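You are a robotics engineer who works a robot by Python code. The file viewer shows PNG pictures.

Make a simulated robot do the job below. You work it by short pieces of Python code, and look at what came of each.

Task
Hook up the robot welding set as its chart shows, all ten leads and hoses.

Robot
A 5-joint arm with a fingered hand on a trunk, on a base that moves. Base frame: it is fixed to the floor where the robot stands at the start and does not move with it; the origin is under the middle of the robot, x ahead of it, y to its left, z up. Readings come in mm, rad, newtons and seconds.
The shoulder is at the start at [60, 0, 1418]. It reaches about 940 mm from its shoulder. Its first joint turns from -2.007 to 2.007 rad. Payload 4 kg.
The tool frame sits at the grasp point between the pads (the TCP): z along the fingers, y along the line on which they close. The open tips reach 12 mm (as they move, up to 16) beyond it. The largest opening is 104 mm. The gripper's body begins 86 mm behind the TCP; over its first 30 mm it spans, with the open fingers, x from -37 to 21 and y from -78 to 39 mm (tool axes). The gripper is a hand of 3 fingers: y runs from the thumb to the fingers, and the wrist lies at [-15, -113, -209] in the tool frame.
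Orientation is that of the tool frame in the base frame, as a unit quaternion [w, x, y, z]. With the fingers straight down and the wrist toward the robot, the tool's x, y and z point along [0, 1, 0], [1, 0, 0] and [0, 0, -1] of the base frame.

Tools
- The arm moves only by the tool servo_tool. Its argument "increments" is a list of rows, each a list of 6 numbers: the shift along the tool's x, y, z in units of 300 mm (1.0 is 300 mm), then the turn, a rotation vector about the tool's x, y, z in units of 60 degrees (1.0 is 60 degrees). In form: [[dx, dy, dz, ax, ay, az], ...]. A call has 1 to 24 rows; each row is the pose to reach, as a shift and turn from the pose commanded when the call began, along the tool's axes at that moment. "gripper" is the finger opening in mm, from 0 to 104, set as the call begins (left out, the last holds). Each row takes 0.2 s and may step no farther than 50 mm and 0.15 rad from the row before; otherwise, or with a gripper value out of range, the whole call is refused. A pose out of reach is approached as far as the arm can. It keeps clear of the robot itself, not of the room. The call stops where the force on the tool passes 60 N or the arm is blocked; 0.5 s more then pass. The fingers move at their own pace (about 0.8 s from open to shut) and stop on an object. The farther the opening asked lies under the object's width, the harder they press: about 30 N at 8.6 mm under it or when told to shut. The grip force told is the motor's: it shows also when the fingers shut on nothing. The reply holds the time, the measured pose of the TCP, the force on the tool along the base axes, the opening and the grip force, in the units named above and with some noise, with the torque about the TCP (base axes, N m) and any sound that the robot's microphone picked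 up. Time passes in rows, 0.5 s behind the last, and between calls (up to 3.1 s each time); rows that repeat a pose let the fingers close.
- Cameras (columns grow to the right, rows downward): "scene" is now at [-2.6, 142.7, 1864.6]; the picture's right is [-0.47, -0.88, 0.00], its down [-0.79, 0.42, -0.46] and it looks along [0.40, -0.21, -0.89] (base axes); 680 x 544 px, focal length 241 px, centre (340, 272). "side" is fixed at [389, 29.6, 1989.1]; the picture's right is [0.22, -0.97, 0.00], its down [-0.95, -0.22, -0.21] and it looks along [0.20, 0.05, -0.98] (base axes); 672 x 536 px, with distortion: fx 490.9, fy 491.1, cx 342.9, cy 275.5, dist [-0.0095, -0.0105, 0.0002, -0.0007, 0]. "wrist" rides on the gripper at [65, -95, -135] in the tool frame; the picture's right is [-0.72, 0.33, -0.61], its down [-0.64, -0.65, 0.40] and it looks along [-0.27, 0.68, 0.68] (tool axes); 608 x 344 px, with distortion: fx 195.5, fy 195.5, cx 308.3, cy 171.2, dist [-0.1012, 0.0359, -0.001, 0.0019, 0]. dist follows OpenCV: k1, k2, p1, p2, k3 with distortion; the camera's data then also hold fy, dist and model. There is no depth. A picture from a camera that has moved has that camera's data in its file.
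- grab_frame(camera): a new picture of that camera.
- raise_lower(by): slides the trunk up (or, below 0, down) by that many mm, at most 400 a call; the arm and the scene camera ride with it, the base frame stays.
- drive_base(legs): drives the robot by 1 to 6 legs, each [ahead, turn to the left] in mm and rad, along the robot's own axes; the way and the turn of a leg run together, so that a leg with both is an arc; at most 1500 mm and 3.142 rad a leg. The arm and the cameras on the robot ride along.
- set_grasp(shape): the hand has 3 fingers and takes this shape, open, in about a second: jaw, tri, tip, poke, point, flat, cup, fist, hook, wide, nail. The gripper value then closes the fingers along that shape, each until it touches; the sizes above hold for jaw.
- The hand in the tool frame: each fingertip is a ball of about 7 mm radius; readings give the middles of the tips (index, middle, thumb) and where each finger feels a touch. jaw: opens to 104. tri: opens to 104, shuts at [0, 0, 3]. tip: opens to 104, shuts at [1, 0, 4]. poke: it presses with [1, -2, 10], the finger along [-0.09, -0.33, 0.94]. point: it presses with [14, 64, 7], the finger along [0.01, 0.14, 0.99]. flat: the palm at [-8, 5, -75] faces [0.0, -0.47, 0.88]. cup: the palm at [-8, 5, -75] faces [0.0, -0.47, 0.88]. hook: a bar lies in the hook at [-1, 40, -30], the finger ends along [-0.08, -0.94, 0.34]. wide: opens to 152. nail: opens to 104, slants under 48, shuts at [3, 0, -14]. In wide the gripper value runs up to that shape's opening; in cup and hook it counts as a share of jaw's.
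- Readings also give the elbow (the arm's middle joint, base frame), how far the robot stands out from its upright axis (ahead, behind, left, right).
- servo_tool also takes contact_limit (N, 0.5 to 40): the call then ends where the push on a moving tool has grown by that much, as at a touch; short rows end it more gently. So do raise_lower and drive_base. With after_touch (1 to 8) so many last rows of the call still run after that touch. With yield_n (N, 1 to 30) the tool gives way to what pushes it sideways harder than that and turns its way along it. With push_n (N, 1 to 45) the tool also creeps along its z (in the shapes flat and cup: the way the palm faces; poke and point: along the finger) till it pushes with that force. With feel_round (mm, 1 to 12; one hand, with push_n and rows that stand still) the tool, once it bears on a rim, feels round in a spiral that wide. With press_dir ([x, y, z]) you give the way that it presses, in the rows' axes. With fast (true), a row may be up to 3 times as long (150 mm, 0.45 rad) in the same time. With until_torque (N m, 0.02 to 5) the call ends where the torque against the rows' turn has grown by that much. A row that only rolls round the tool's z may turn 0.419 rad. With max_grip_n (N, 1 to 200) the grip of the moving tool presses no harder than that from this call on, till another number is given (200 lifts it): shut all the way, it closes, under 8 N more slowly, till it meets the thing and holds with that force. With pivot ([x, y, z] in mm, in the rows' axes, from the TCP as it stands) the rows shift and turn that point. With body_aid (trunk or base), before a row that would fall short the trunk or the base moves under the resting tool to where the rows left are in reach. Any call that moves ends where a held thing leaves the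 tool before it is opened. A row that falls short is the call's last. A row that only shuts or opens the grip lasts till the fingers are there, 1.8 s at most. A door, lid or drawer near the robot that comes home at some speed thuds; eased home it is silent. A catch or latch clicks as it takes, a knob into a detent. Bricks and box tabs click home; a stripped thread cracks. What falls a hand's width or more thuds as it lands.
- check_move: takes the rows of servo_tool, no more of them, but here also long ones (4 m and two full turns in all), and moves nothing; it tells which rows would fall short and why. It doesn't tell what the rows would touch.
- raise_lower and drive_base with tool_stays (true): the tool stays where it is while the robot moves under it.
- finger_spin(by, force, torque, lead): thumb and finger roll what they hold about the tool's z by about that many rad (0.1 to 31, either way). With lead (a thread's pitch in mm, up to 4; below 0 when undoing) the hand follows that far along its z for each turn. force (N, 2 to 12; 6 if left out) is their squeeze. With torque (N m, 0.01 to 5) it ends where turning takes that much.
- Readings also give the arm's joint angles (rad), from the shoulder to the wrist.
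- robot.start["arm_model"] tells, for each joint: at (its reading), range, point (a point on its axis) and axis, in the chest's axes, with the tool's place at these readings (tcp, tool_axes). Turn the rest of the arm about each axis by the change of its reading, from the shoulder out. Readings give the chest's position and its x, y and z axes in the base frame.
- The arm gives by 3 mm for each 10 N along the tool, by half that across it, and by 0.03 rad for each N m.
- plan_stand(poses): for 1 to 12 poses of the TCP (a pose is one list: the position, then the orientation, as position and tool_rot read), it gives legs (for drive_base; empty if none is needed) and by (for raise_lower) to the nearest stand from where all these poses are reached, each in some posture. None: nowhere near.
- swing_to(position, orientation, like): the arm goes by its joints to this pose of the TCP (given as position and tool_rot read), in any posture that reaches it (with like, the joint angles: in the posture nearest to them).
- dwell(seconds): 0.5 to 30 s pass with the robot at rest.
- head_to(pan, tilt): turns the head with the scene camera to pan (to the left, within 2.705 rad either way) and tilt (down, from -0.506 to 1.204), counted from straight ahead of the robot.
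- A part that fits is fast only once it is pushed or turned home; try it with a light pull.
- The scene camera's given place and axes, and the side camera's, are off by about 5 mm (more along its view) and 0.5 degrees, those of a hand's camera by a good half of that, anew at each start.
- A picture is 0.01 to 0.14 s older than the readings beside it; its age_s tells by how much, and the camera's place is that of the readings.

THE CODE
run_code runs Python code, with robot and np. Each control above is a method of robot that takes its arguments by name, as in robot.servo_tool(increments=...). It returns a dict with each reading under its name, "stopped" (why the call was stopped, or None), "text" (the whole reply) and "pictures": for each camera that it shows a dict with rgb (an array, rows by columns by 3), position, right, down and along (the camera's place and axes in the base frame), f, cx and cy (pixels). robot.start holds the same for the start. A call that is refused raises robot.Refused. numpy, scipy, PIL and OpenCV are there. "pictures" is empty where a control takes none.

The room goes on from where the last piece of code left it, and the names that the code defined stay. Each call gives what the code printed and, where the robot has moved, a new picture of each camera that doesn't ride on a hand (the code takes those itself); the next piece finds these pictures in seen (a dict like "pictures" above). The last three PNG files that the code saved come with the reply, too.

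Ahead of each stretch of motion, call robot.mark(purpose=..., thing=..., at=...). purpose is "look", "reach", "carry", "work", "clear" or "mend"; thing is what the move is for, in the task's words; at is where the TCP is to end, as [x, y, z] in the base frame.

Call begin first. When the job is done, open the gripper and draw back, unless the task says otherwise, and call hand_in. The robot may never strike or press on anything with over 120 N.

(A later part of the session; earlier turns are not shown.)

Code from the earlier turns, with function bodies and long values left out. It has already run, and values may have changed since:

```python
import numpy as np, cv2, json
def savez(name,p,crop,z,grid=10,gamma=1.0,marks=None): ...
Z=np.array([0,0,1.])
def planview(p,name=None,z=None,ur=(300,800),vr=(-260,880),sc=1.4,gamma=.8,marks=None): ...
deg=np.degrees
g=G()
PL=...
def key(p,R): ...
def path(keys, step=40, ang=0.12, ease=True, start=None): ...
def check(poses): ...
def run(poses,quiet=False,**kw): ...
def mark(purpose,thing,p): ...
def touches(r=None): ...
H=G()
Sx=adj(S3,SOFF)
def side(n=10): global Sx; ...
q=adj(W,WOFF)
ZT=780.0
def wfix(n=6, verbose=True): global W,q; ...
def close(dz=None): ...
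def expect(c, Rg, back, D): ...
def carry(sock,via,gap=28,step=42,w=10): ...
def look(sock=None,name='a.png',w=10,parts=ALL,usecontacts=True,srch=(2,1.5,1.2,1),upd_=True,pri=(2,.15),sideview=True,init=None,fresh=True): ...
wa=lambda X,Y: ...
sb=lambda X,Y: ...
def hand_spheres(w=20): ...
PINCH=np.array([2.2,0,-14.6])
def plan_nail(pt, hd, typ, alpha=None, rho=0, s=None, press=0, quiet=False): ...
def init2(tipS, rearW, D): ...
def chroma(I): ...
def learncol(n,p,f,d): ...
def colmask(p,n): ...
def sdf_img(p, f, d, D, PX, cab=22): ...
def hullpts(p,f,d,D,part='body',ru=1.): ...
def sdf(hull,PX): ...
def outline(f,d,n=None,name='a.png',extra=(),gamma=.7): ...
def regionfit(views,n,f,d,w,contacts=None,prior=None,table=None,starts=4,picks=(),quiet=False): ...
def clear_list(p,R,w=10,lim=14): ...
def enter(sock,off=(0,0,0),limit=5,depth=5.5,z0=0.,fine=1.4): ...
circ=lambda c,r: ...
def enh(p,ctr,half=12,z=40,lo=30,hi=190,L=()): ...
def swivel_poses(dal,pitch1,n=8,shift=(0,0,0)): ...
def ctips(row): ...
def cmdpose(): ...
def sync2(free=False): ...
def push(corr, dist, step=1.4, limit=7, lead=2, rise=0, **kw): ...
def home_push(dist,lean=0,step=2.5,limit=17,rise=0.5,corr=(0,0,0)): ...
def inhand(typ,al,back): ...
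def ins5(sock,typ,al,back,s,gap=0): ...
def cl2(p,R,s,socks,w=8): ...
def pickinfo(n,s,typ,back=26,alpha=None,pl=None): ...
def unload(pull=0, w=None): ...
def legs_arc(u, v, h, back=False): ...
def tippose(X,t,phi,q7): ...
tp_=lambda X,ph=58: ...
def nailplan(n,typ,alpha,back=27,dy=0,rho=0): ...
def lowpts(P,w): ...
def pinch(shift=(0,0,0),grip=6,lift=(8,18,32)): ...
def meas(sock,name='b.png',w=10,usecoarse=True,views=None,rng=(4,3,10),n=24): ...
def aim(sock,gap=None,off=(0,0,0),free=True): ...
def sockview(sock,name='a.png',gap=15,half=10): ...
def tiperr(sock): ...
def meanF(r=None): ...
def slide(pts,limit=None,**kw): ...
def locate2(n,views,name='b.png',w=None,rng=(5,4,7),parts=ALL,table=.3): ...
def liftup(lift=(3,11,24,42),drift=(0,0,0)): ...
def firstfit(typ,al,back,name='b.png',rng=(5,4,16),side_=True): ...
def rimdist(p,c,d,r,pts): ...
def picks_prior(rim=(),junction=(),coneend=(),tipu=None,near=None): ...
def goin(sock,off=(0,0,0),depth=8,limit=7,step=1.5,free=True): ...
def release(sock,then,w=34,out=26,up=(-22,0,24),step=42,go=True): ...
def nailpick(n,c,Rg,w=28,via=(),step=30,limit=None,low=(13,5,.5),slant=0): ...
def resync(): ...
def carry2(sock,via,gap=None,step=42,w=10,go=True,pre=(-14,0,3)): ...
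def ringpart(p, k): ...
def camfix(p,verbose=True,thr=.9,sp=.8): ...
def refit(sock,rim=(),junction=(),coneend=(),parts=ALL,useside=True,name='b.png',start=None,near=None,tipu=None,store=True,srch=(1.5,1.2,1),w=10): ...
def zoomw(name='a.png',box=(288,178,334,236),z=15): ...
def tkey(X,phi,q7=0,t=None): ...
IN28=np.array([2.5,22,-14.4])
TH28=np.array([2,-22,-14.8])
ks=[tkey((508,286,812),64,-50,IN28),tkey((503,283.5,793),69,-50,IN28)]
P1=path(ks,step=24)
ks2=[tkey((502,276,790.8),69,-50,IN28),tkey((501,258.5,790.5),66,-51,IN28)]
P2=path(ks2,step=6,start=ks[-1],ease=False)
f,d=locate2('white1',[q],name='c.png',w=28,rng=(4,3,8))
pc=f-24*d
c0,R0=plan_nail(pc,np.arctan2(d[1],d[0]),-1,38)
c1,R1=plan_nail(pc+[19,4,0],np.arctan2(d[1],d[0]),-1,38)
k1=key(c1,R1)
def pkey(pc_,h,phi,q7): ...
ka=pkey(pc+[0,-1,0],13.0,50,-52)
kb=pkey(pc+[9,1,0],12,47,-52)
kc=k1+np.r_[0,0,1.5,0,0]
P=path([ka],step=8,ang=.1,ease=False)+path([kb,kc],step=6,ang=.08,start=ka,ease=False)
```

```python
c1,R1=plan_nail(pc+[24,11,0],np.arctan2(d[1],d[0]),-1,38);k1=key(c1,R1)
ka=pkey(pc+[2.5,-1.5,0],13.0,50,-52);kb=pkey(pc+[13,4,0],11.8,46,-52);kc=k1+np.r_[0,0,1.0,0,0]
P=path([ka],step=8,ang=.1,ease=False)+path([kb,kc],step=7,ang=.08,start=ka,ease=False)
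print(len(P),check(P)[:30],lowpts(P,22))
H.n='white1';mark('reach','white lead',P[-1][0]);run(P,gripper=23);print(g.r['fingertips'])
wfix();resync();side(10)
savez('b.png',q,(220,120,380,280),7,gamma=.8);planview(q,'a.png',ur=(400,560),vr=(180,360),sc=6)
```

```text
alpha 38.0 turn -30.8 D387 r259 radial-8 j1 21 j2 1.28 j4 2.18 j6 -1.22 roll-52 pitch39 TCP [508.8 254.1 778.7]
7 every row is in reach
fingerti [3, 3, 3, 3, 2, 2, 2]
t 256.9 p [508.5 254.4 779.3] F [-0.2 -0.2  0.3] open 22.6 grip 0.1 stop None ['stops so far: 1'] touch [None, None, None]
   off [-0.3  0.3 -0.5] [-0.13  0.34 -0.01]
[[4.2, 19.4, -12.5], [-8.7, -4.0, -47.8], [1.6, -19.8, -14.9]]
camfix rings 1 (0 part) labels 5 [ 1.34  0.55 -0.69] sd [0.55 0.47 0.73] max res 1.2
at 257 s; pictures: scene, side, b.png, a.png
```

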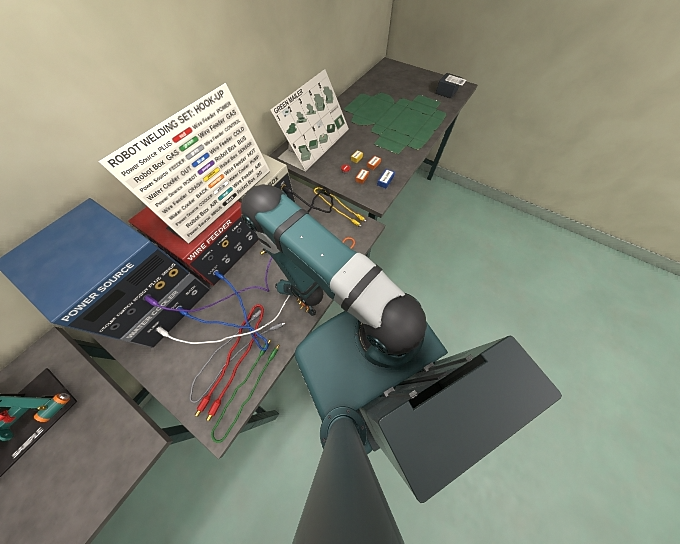

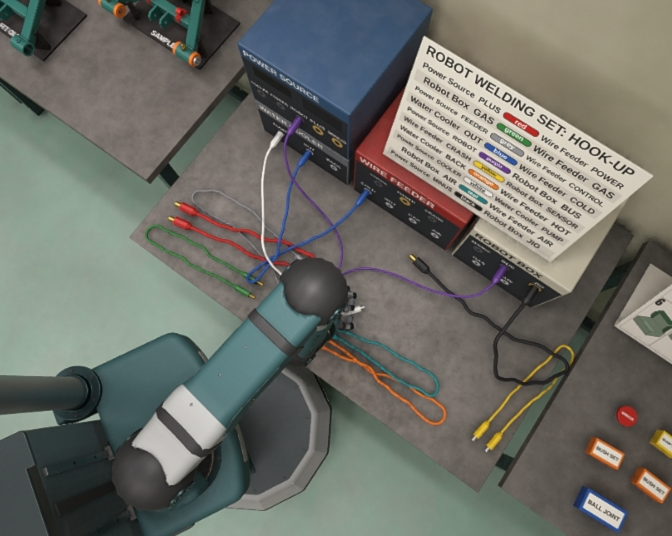

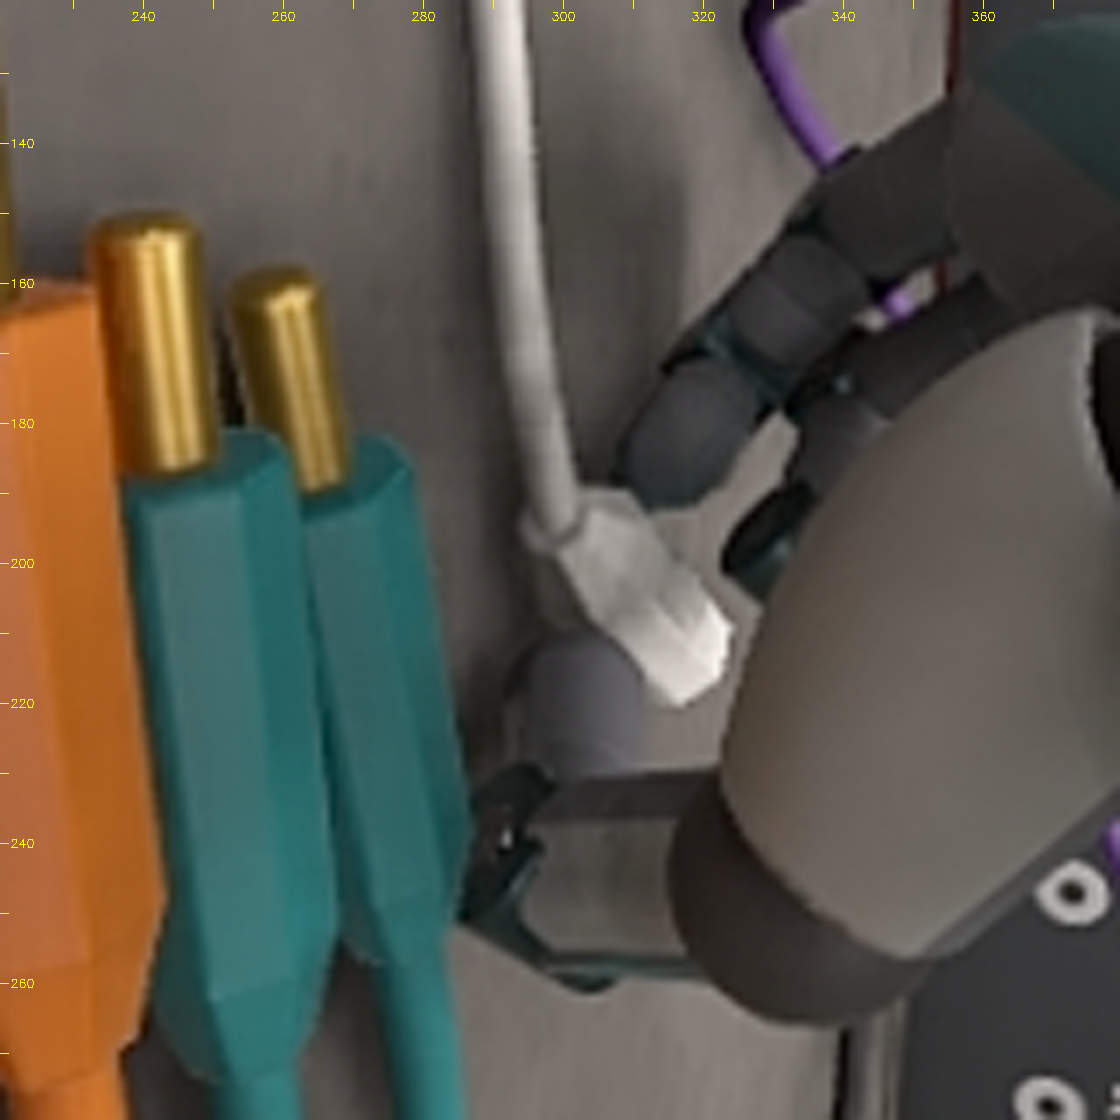

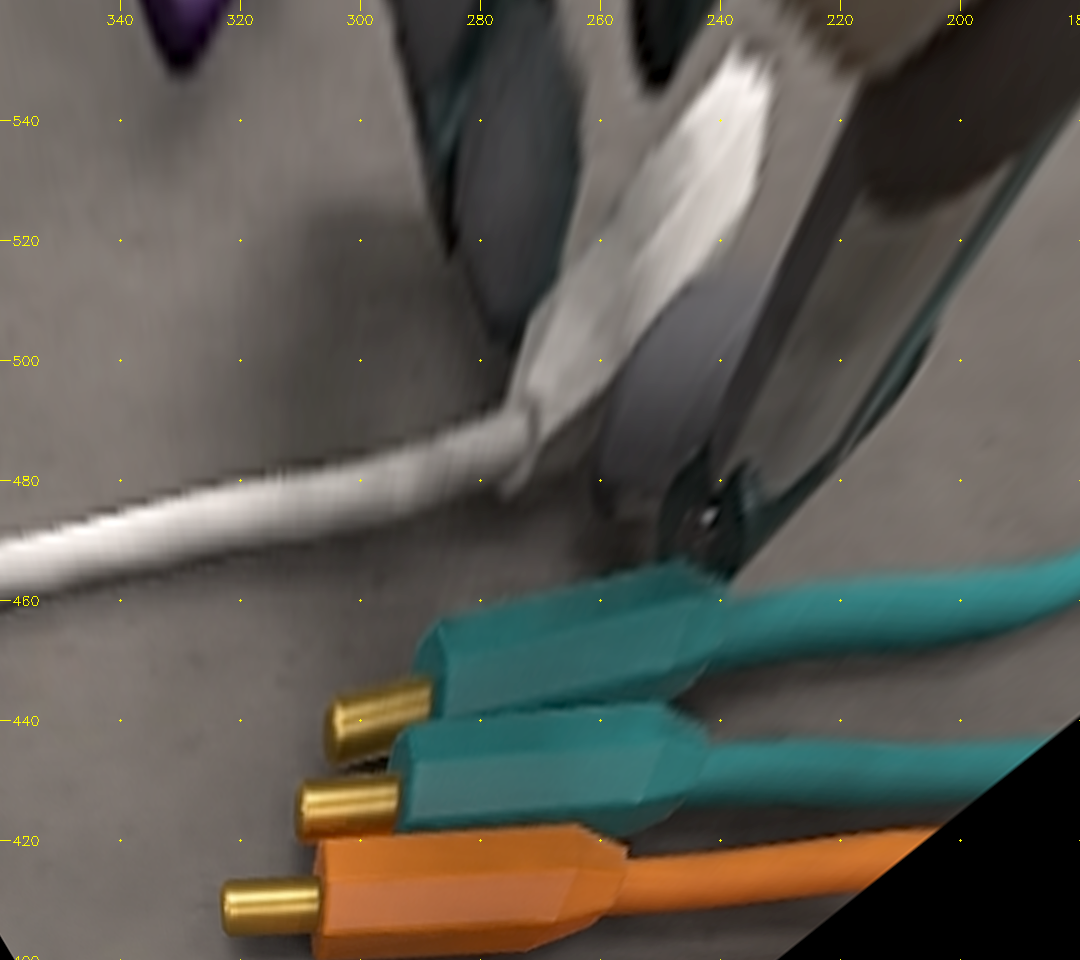

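```python
PL['white1']=(518,246,-42)
f,d=locate2('white1',[q,Sx],name='c.png',w=23,rng=(5,4,8));print(PL['white1'])
pp=g.p+g.R@PINCH;print('back',(f-pp)@d,'lat',(pp-f)@np.cross(Z,d),'hand heading',deg(np.arctan2(-g.R[1,0],-g.R[0,0])))
```

```text
face [520.4 246.  788. ] heading -38.7 pitch -0.4 rb 8.5 n [22, 18] rms 0.74 sd [0.5 0.5 0.2 1.  0.6 0.1]
(np.float64(520.3566228825631), np.float64(246.03959131267683), np.float64(-38.65198282706127))
back 24.49290749473063 lat 2.332652348637448 hand heading -58.049354636048896
at 257 s; pictures: c.png
```

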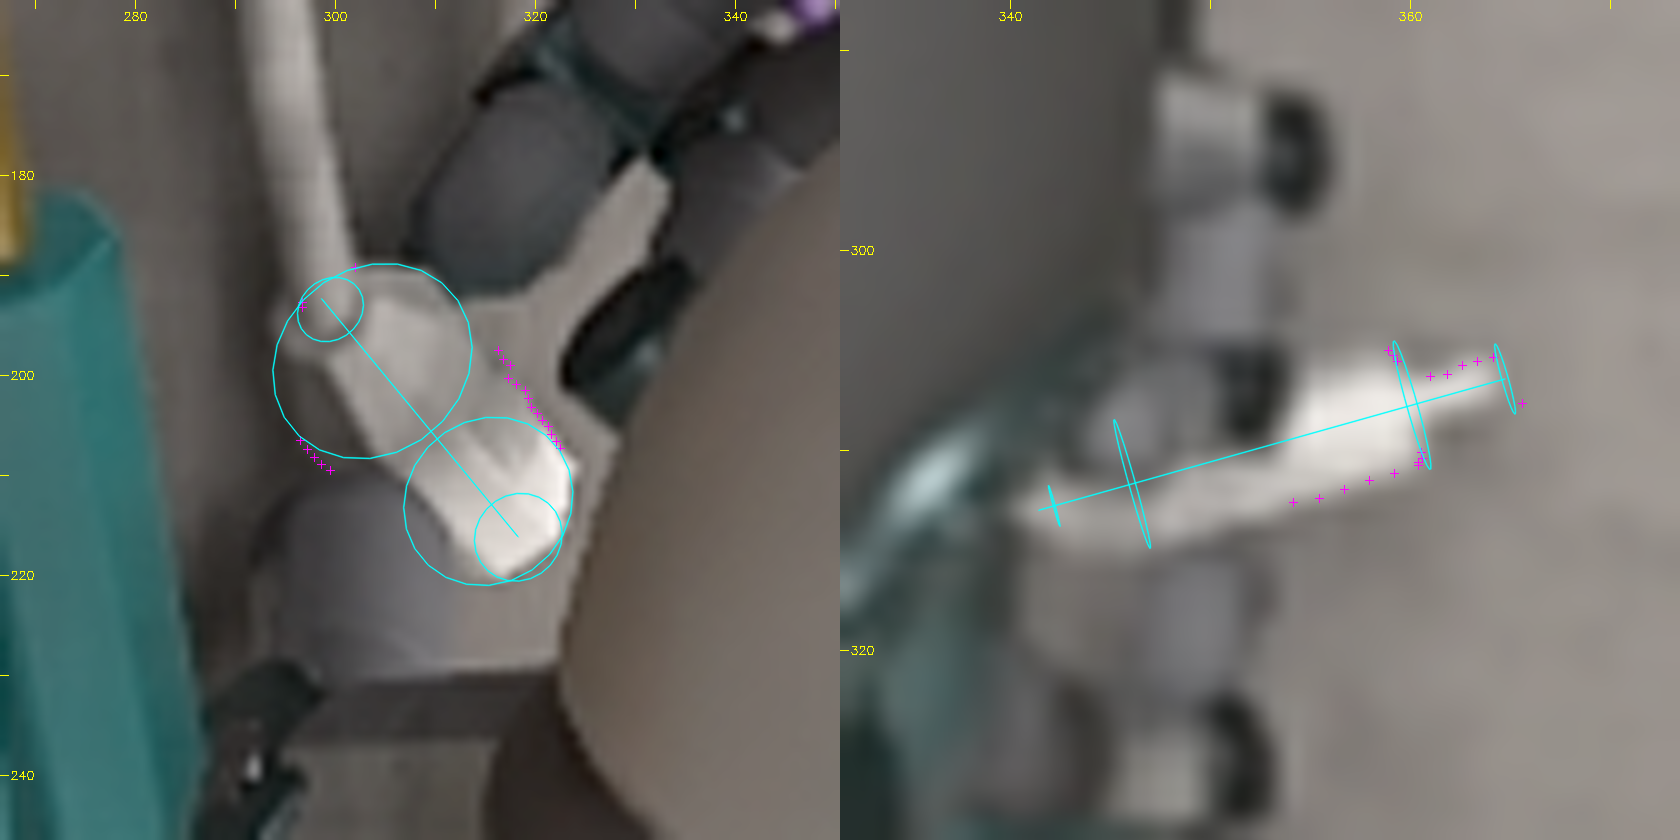

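```python
def nailclose(grip=6):
    pd=[float(x) for x in g.cR.T@-Z]
    r=run([(g.cp,g.cR)]*2,push_n=3,press_dir=pd,quiet=True);print('  pressed F',meanF().round(1),'z %.1f'%g.p[2],touches())
    r=run([(g.cp,g.cR)]*4,gripper=0,max_grip_n=grip,push_n=3,press_dir=pd);sync2();return r
mark('reach','white lead',g.cp)
r=nailclose()
if 11<r['gripper_width']<20:
    liftup(drift=(6,8,0));H.tilt=0;firstfit(-1,36,25)
    planview(Sx,'a.png',ur=(300,800),vr=(-260,880),sc=1.4)
```

```text
t 257.5 p [508.9 254.1 778.8] F [-0.1 -0.4  3.4] open 23.0 grip 0.2 stop None ['mean force: [0.0, -0.6, 1.44]', 'stops so far: 1'] touch [[5.7, 14.8, -6.2], None, [7.0, -14.7, -8.6]]
  pressed F [ 0.2 -0.6  1.4] z 778.8 [array([ 5.7, 14.8, -6.2]), None, array([  7. , -14.7,  -8.6])]
t 258.8 p [508.4 254.3 779. ] F [0.4 1.  1.5] open 12.9 grip 4.8 stop None ['mean force: [0.53, -0.2, 3.18]', 'stops so far: 1'] touch [[3.1, 8.7, -10.0], None, [2.8, -7.3, -16.1]]
t 260.5 p [515.2 260.5 820.8] F [0.6 0.2 0.2] open 10.4 grip 13.6 stop None ['stops so far: 1'] touch [[0.3, 7.2, -10.5], None, [1.5, -9.0, -11.9]]
   off [ 0.4 -2.  -1.3] [-0.19  0.09 -0.1 ]
[[3.1, 12.0, -13.3], [-9.7, -2.0, -58.6], [3.1, -14.2, -14.9]]
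camfix rings 3 (0 part) labels 4 [ 0.71 -0.8  -1.32] sd [0.38 0.44 0.51] max res 0.9
face [520.2 247.8 832.2] heading -62.8 pitch 6.1 rb 8.3 n [28, 29] rms 0.76 sd [0.4 0.4 0.6 1.3 1.3 0.1]
in hand [-17.9  -2.5   1. ] [-0.844 -0.096  0.527] alpha 31.8 back 22.4
at 261 s; pictures: scene, side, b.png, a.png
```

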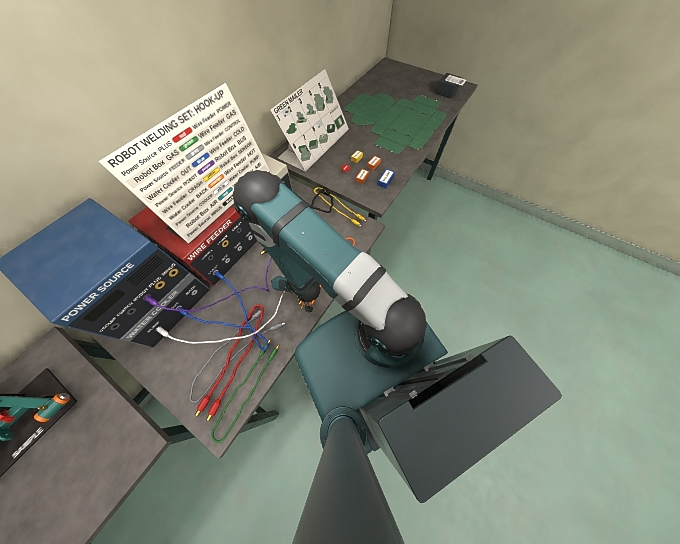

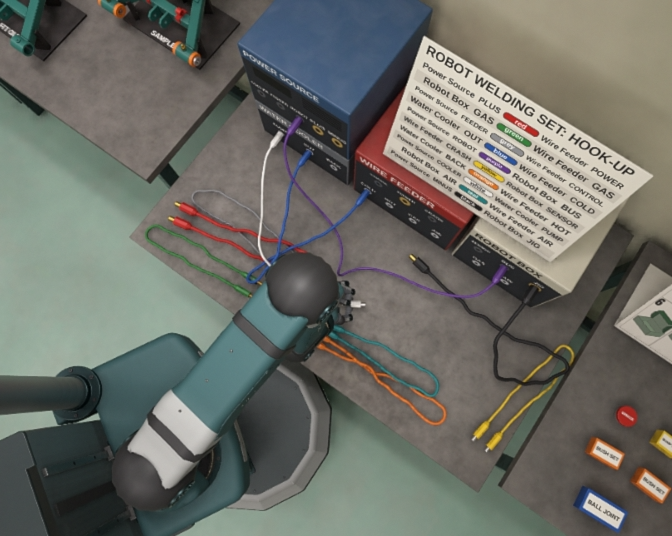

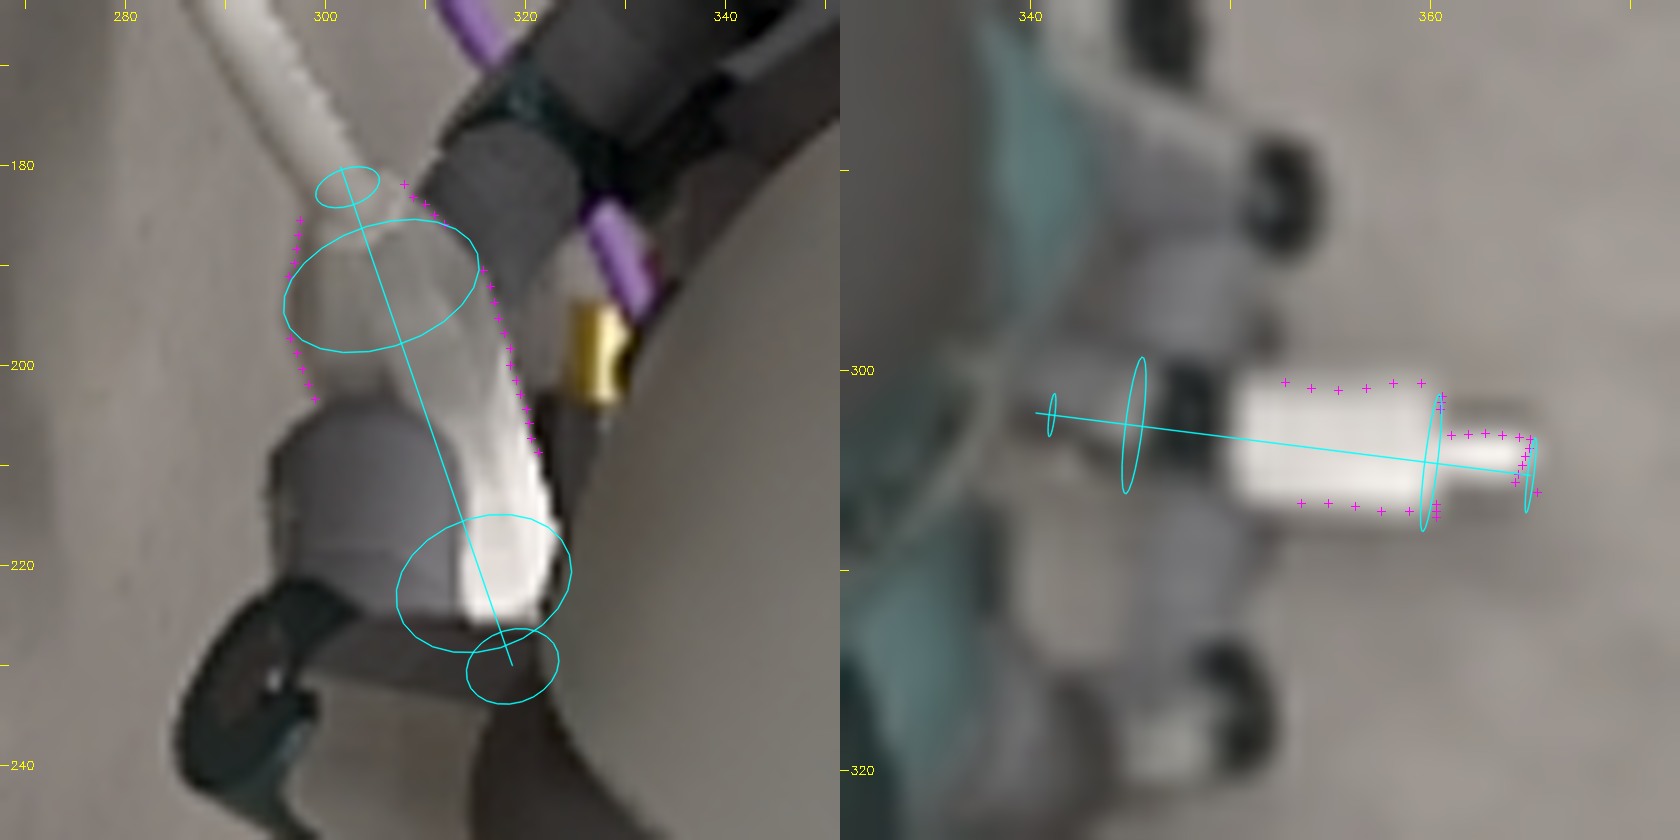

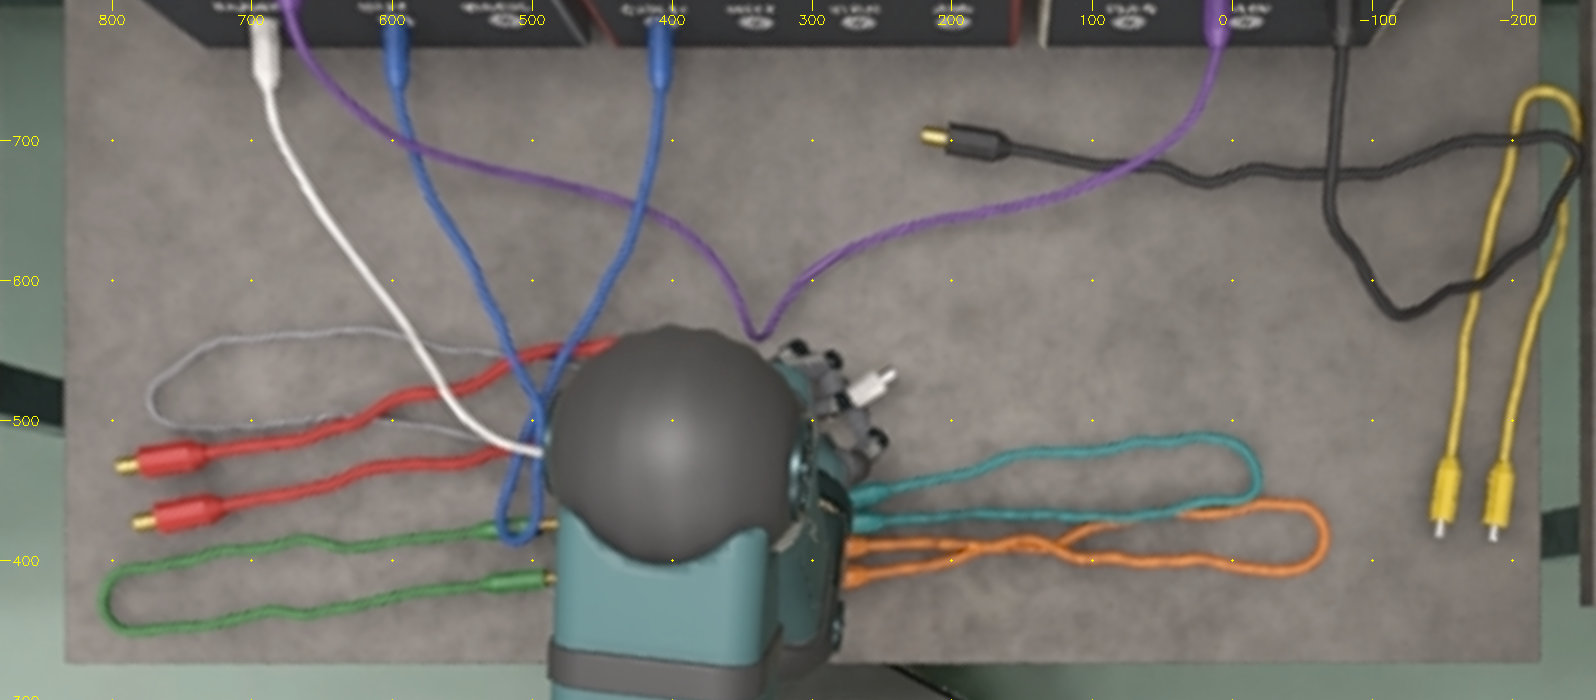

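```python
ok=carry2('PS_COOLER',via=[(545,320,915,.25,14),(585,490,1015,.6,12),(665,655,1010,.92,3)])
if ok:
    meas('PS_COOLER');zoomw();planview(Sx,'c.png',ur=(300,800),vr=(-260,880),sc=1.4)
```

```text
18 final D674 r672 radial32 j1 61 j2 1.25 j4 0.75 j6 0.70 roll-80 pitch65 {'PS': (14.6, 18, 0)} way {} D 353..656 every row is in reach

t 264.6 p [731.8 700.1 973.6] F [-0.5  0.4  0.8] open 9.9 grip 13.1 stop None ['stops so far: 1'] touch [[2.0, 6.9, -11.0], None, [2.9, -8.7, -12.6]]
   off [ 0.8 -0.7 -2.4] [-0.06 -0.14  0.1 ]
camfix rings 0 (0 part) labels 5 [ 1.29 -2.02  0.91] sd [0.3  0.27 0.37] max res 1.1
face [745.1 706.1 980.3] heading 2.5 pitch -3.8 rb 8.2 n [28, 32] rms 0.53 sd [0.4 0.5 0.8 0.8 1.4 0.1]
  moved in hand [ 1.7  1.  -0.2] [1.1 4.  2.1]
  in hand [-16.2  -1.5   0.8] [-0.825 -0.027  0.564] defl [-0.   1.6 -2.8]
tip-socket [-9.8  2.5 -4.5] face gap 21.7 yaw 2.4 pitch -3.8
at 265 s; pictures: scene, side, b.png, a.png, c.png
```

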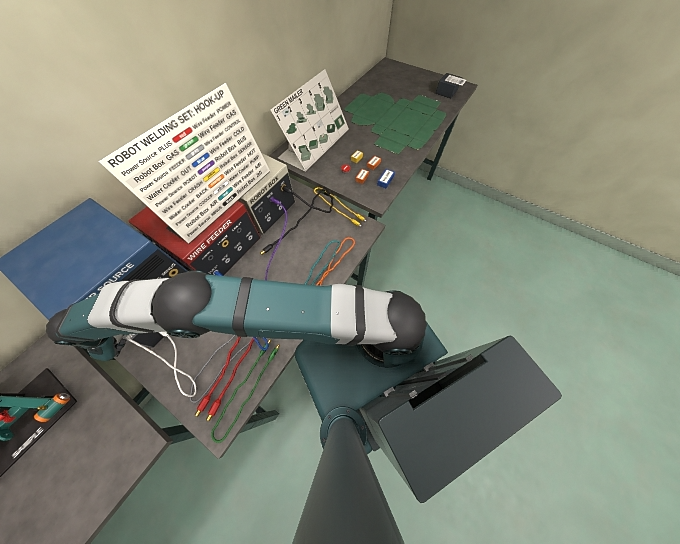

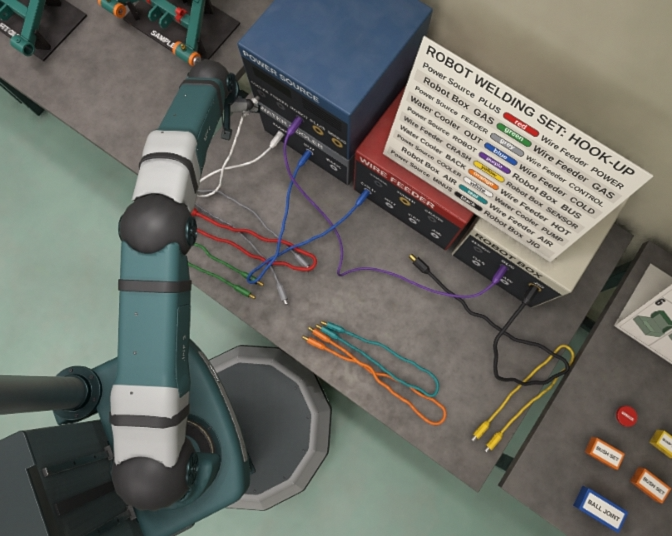

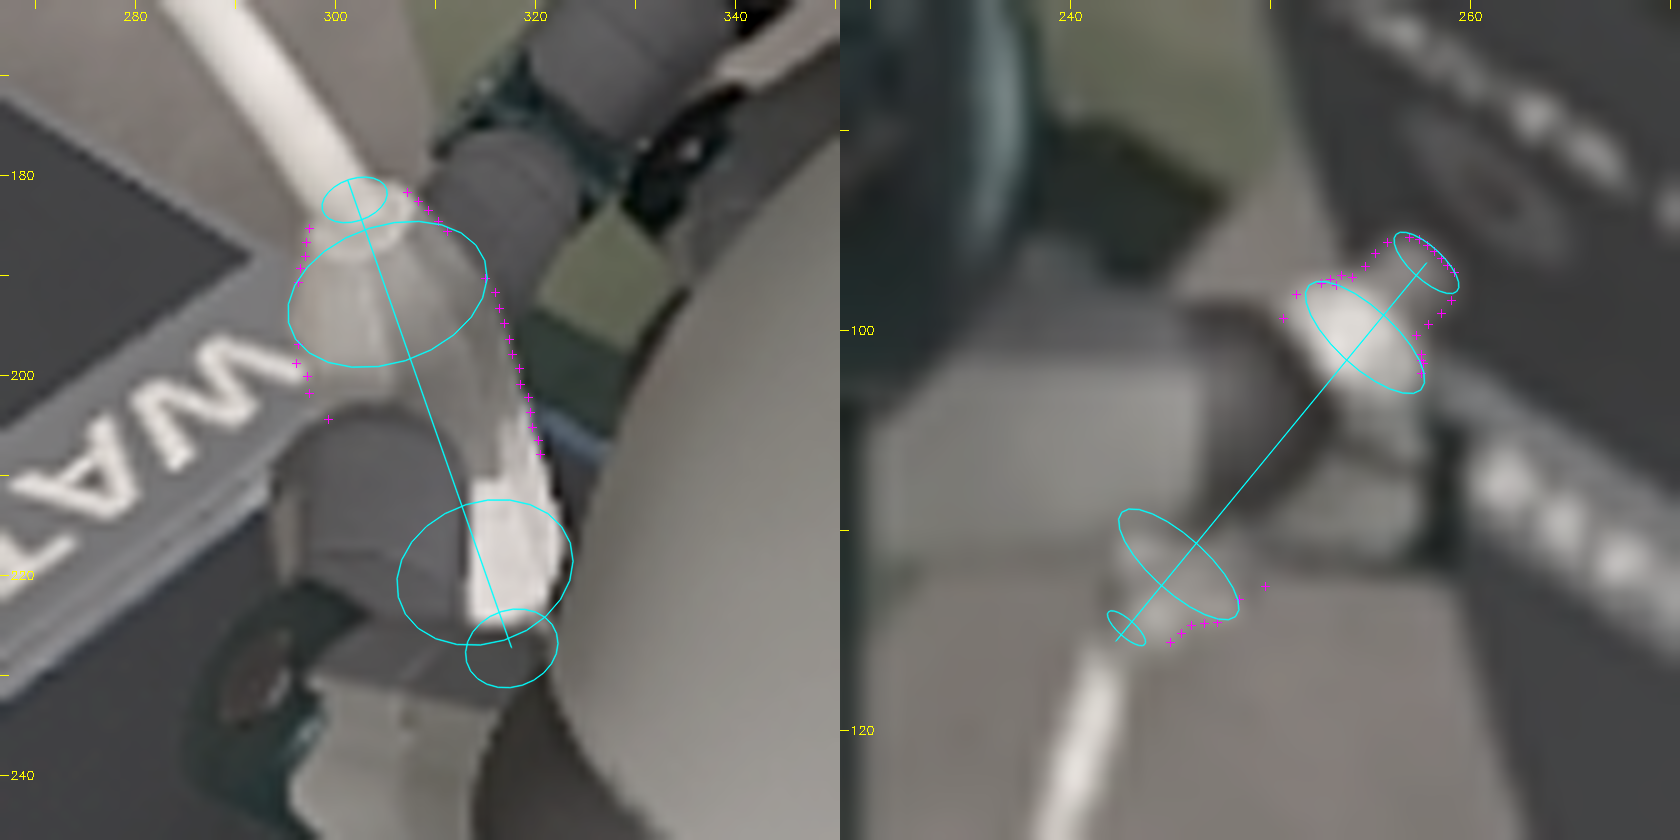

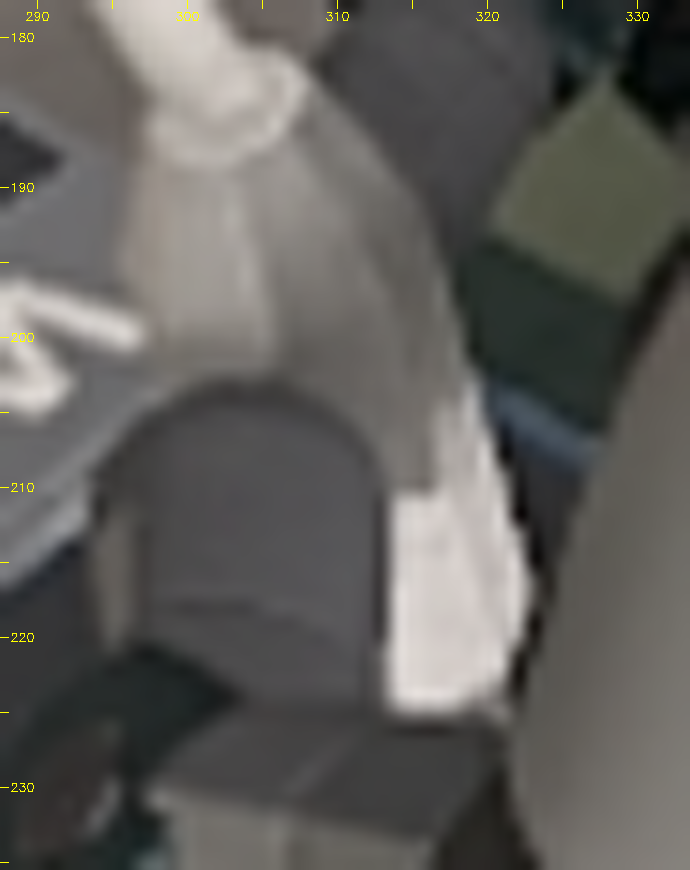

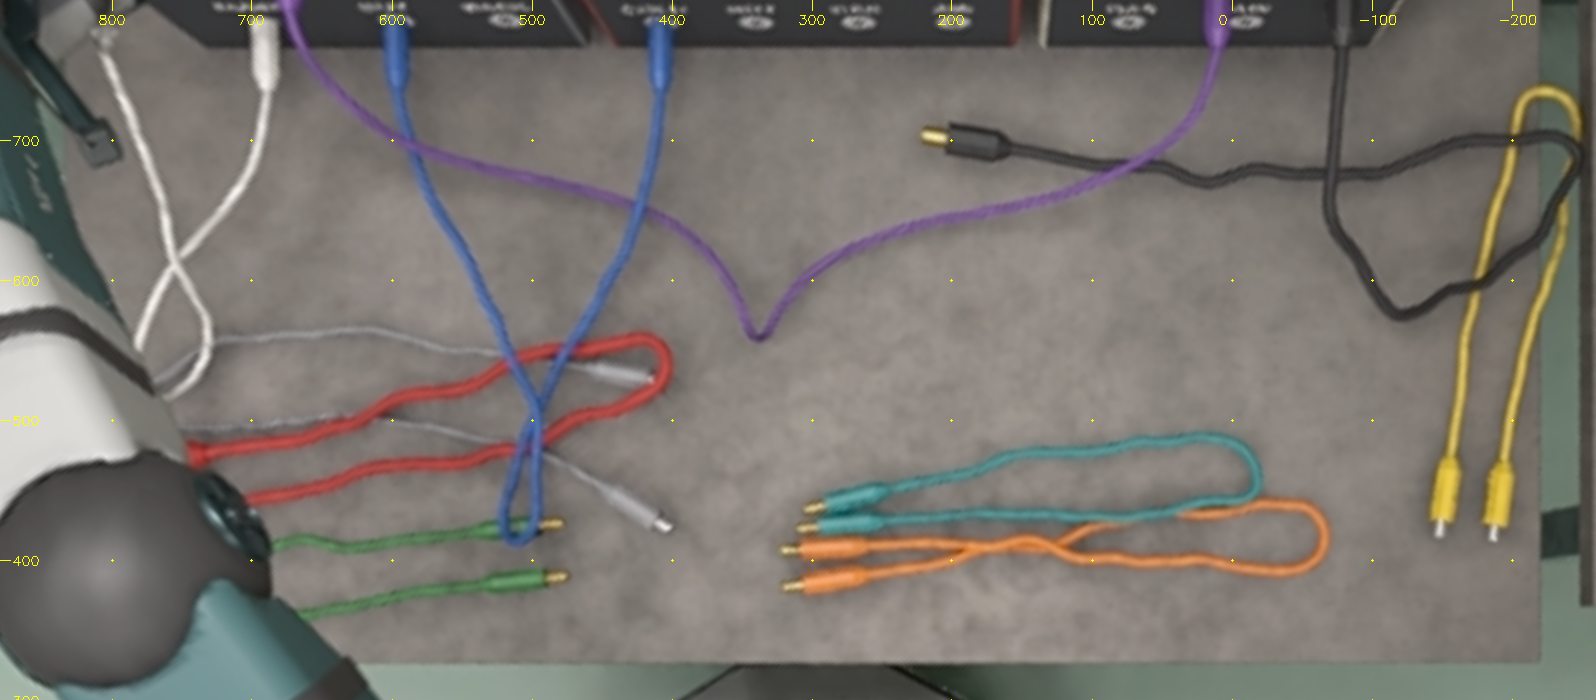

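```python
refit('PS_COOLER',rim=[(323.0,217.0),(322.4,221.0),(321.3,223.3)],name=None)
aim('PS_COOLER');meas('PS_COOLER',usecoarse=False);zoomw();sockview('PS_COOLER','c.png')
```

```text
face [745.1 706.2 979.7] heading 2.6 pitch -4.7 rb 8.3 n [29, 32] rms 0.57 sd [0.4 0.3 0.5 0.6 0.8 0.1]
  tip [-9.7  2.6 -5.4] in hand [-16.   -1.2   1.2] [-0.818 -0.018  0.576]
t 265.7 p [739.3 698.6 977.4] F [-1.   0.7 -1.5] open 10.7 grip 12.6 stop None ['stops so far: 1'] touch [[3.1, 6.3, -12.6], None, [3.2, -8.7, -12.6]]
code123:10: RuntimeWarning: invalid value encountered in divide
  inn=I[a,i];out=I[a,np.minimum(i+11,len(rr)-1)];sat=lambda c_:(c_.max(1)-c_.min(1))/c_.max(1)
camfix rings 1 (1 part) labels 4 [ 1.52 -1.67  0.68] sd [0.29 0.3  0.41] max res 1.8
face [752.1 703.9 985.8] heading 1.1 pitch 0.0 rb 8.2 n [29, 26] rms 0.52 sd [0.5 0.7 1.1 1.  1.6 0.1]
  moved in hand [ 0.   0.2 -0.7] [-0.2  0.8 -0.2]
  in hand [-15.9  -1.    0.5] [-0.82  -0.004  0.572] defl [ 0.7 -0.6  1.3]
tip-socket [-2.7  0.1  1.7] face gap 14.7 yaw 1.0 pitch 0.0
at 266 s; pictures: scene, side, b.png, a.png, c.png
```

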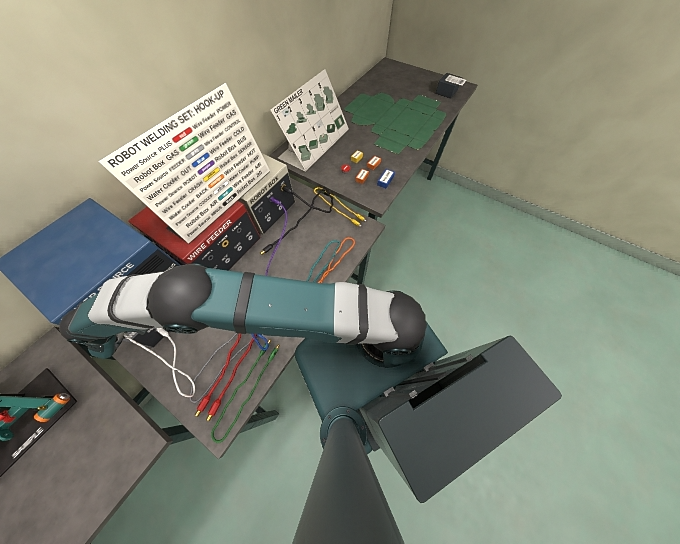

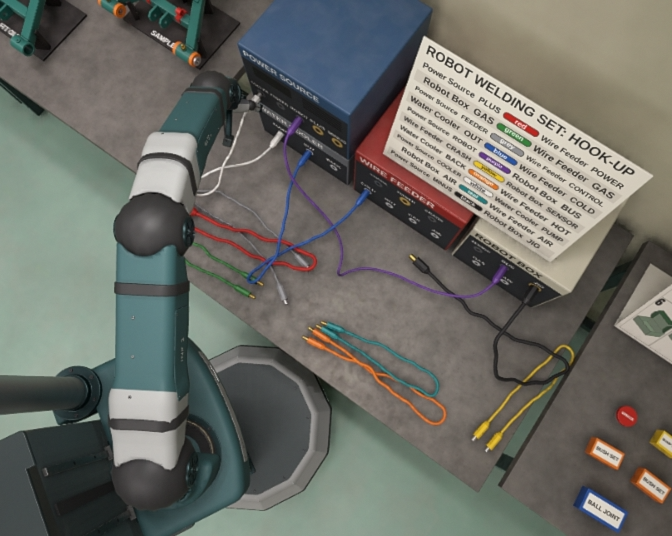

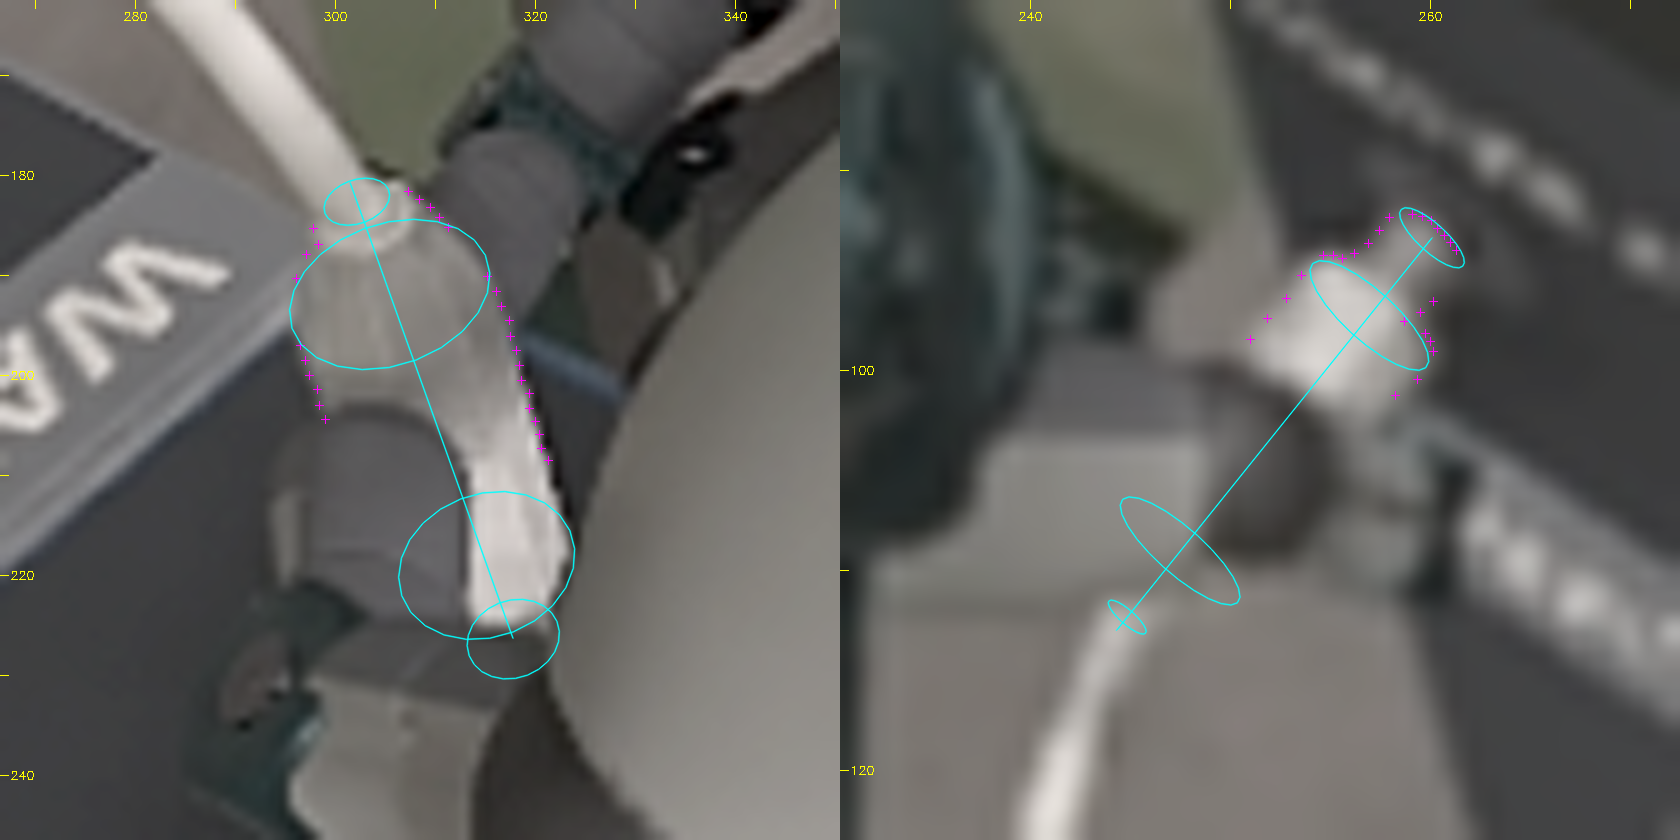

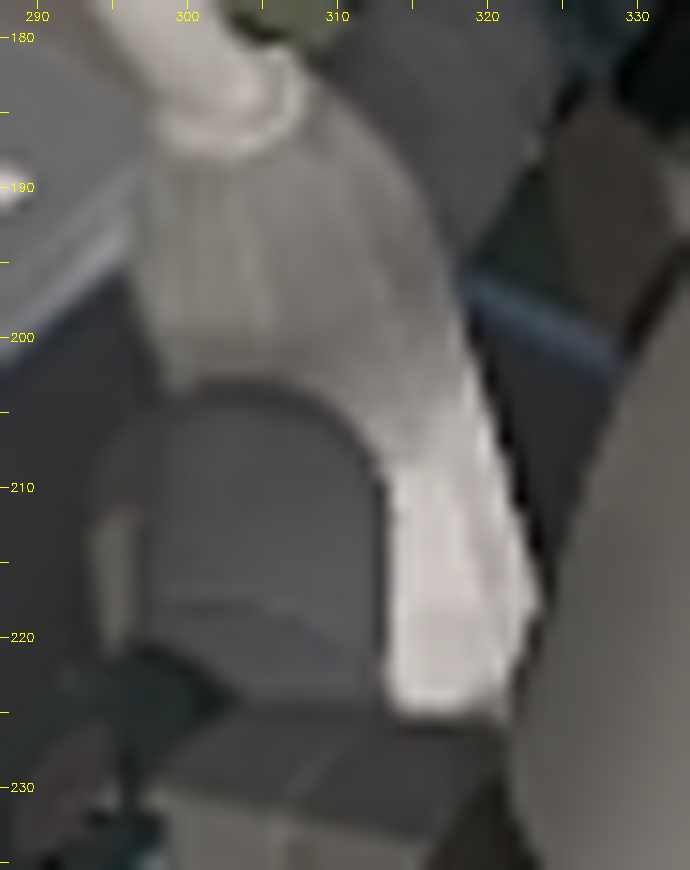

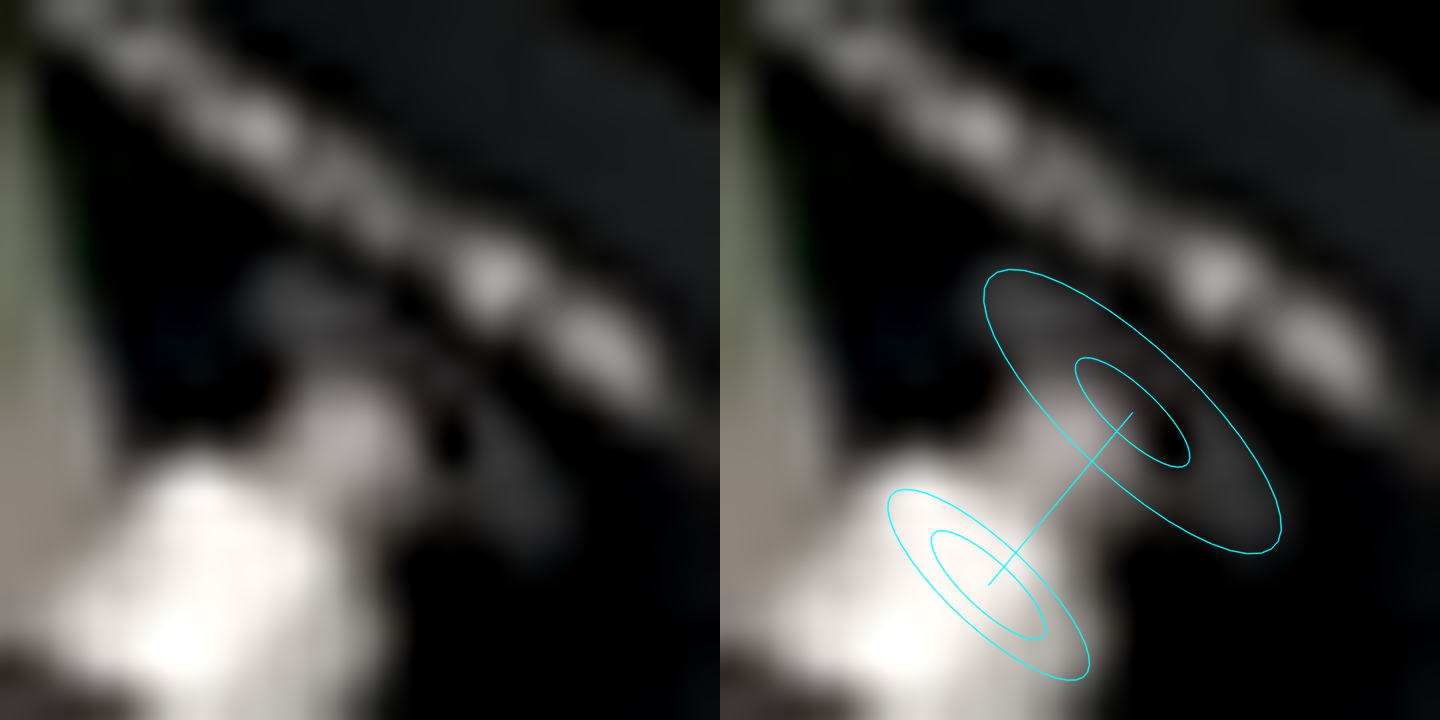

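```python
refit('PS_COOLER',rim=[(323.5,217.5),(322.6,220.5),(321.5,223.2)],name='b.png')
r=goin('PS_COOLER',depth=8,limit=7)
```

```text
face [752.2 704.  985.4] heading 1.3 pitch -0.7 rb 8.3 n [29, 26] rms 0.54 sd [0.4 0.4 0.5 0.7 0.9 0.1]
  tip [-2.7  0.2  1.1] in hand [-15.8  -0.7   0.9] [-0.814  0.004  0.58 ]
t 267.8 p [745.4 700.9 974.3] F [-4.8  0.3 -1.5] open 10.6 grip 30.3 stop None ['stops so far: 1'] touch [[0.6, 6.9, -10.9], None, [1.3, -9.5, -10.3]]
   off [-4.1 -0.5 -1.7] [-0.03 -0.23  0.1 ]
tip-socket [ 4.7  1.1 -0.7] face gap 7.3 yaw 0.1 pitch 0.2
defl [-3.2  1.  -0.8] []
at 268 s; pictures: scene, side, b.png
```

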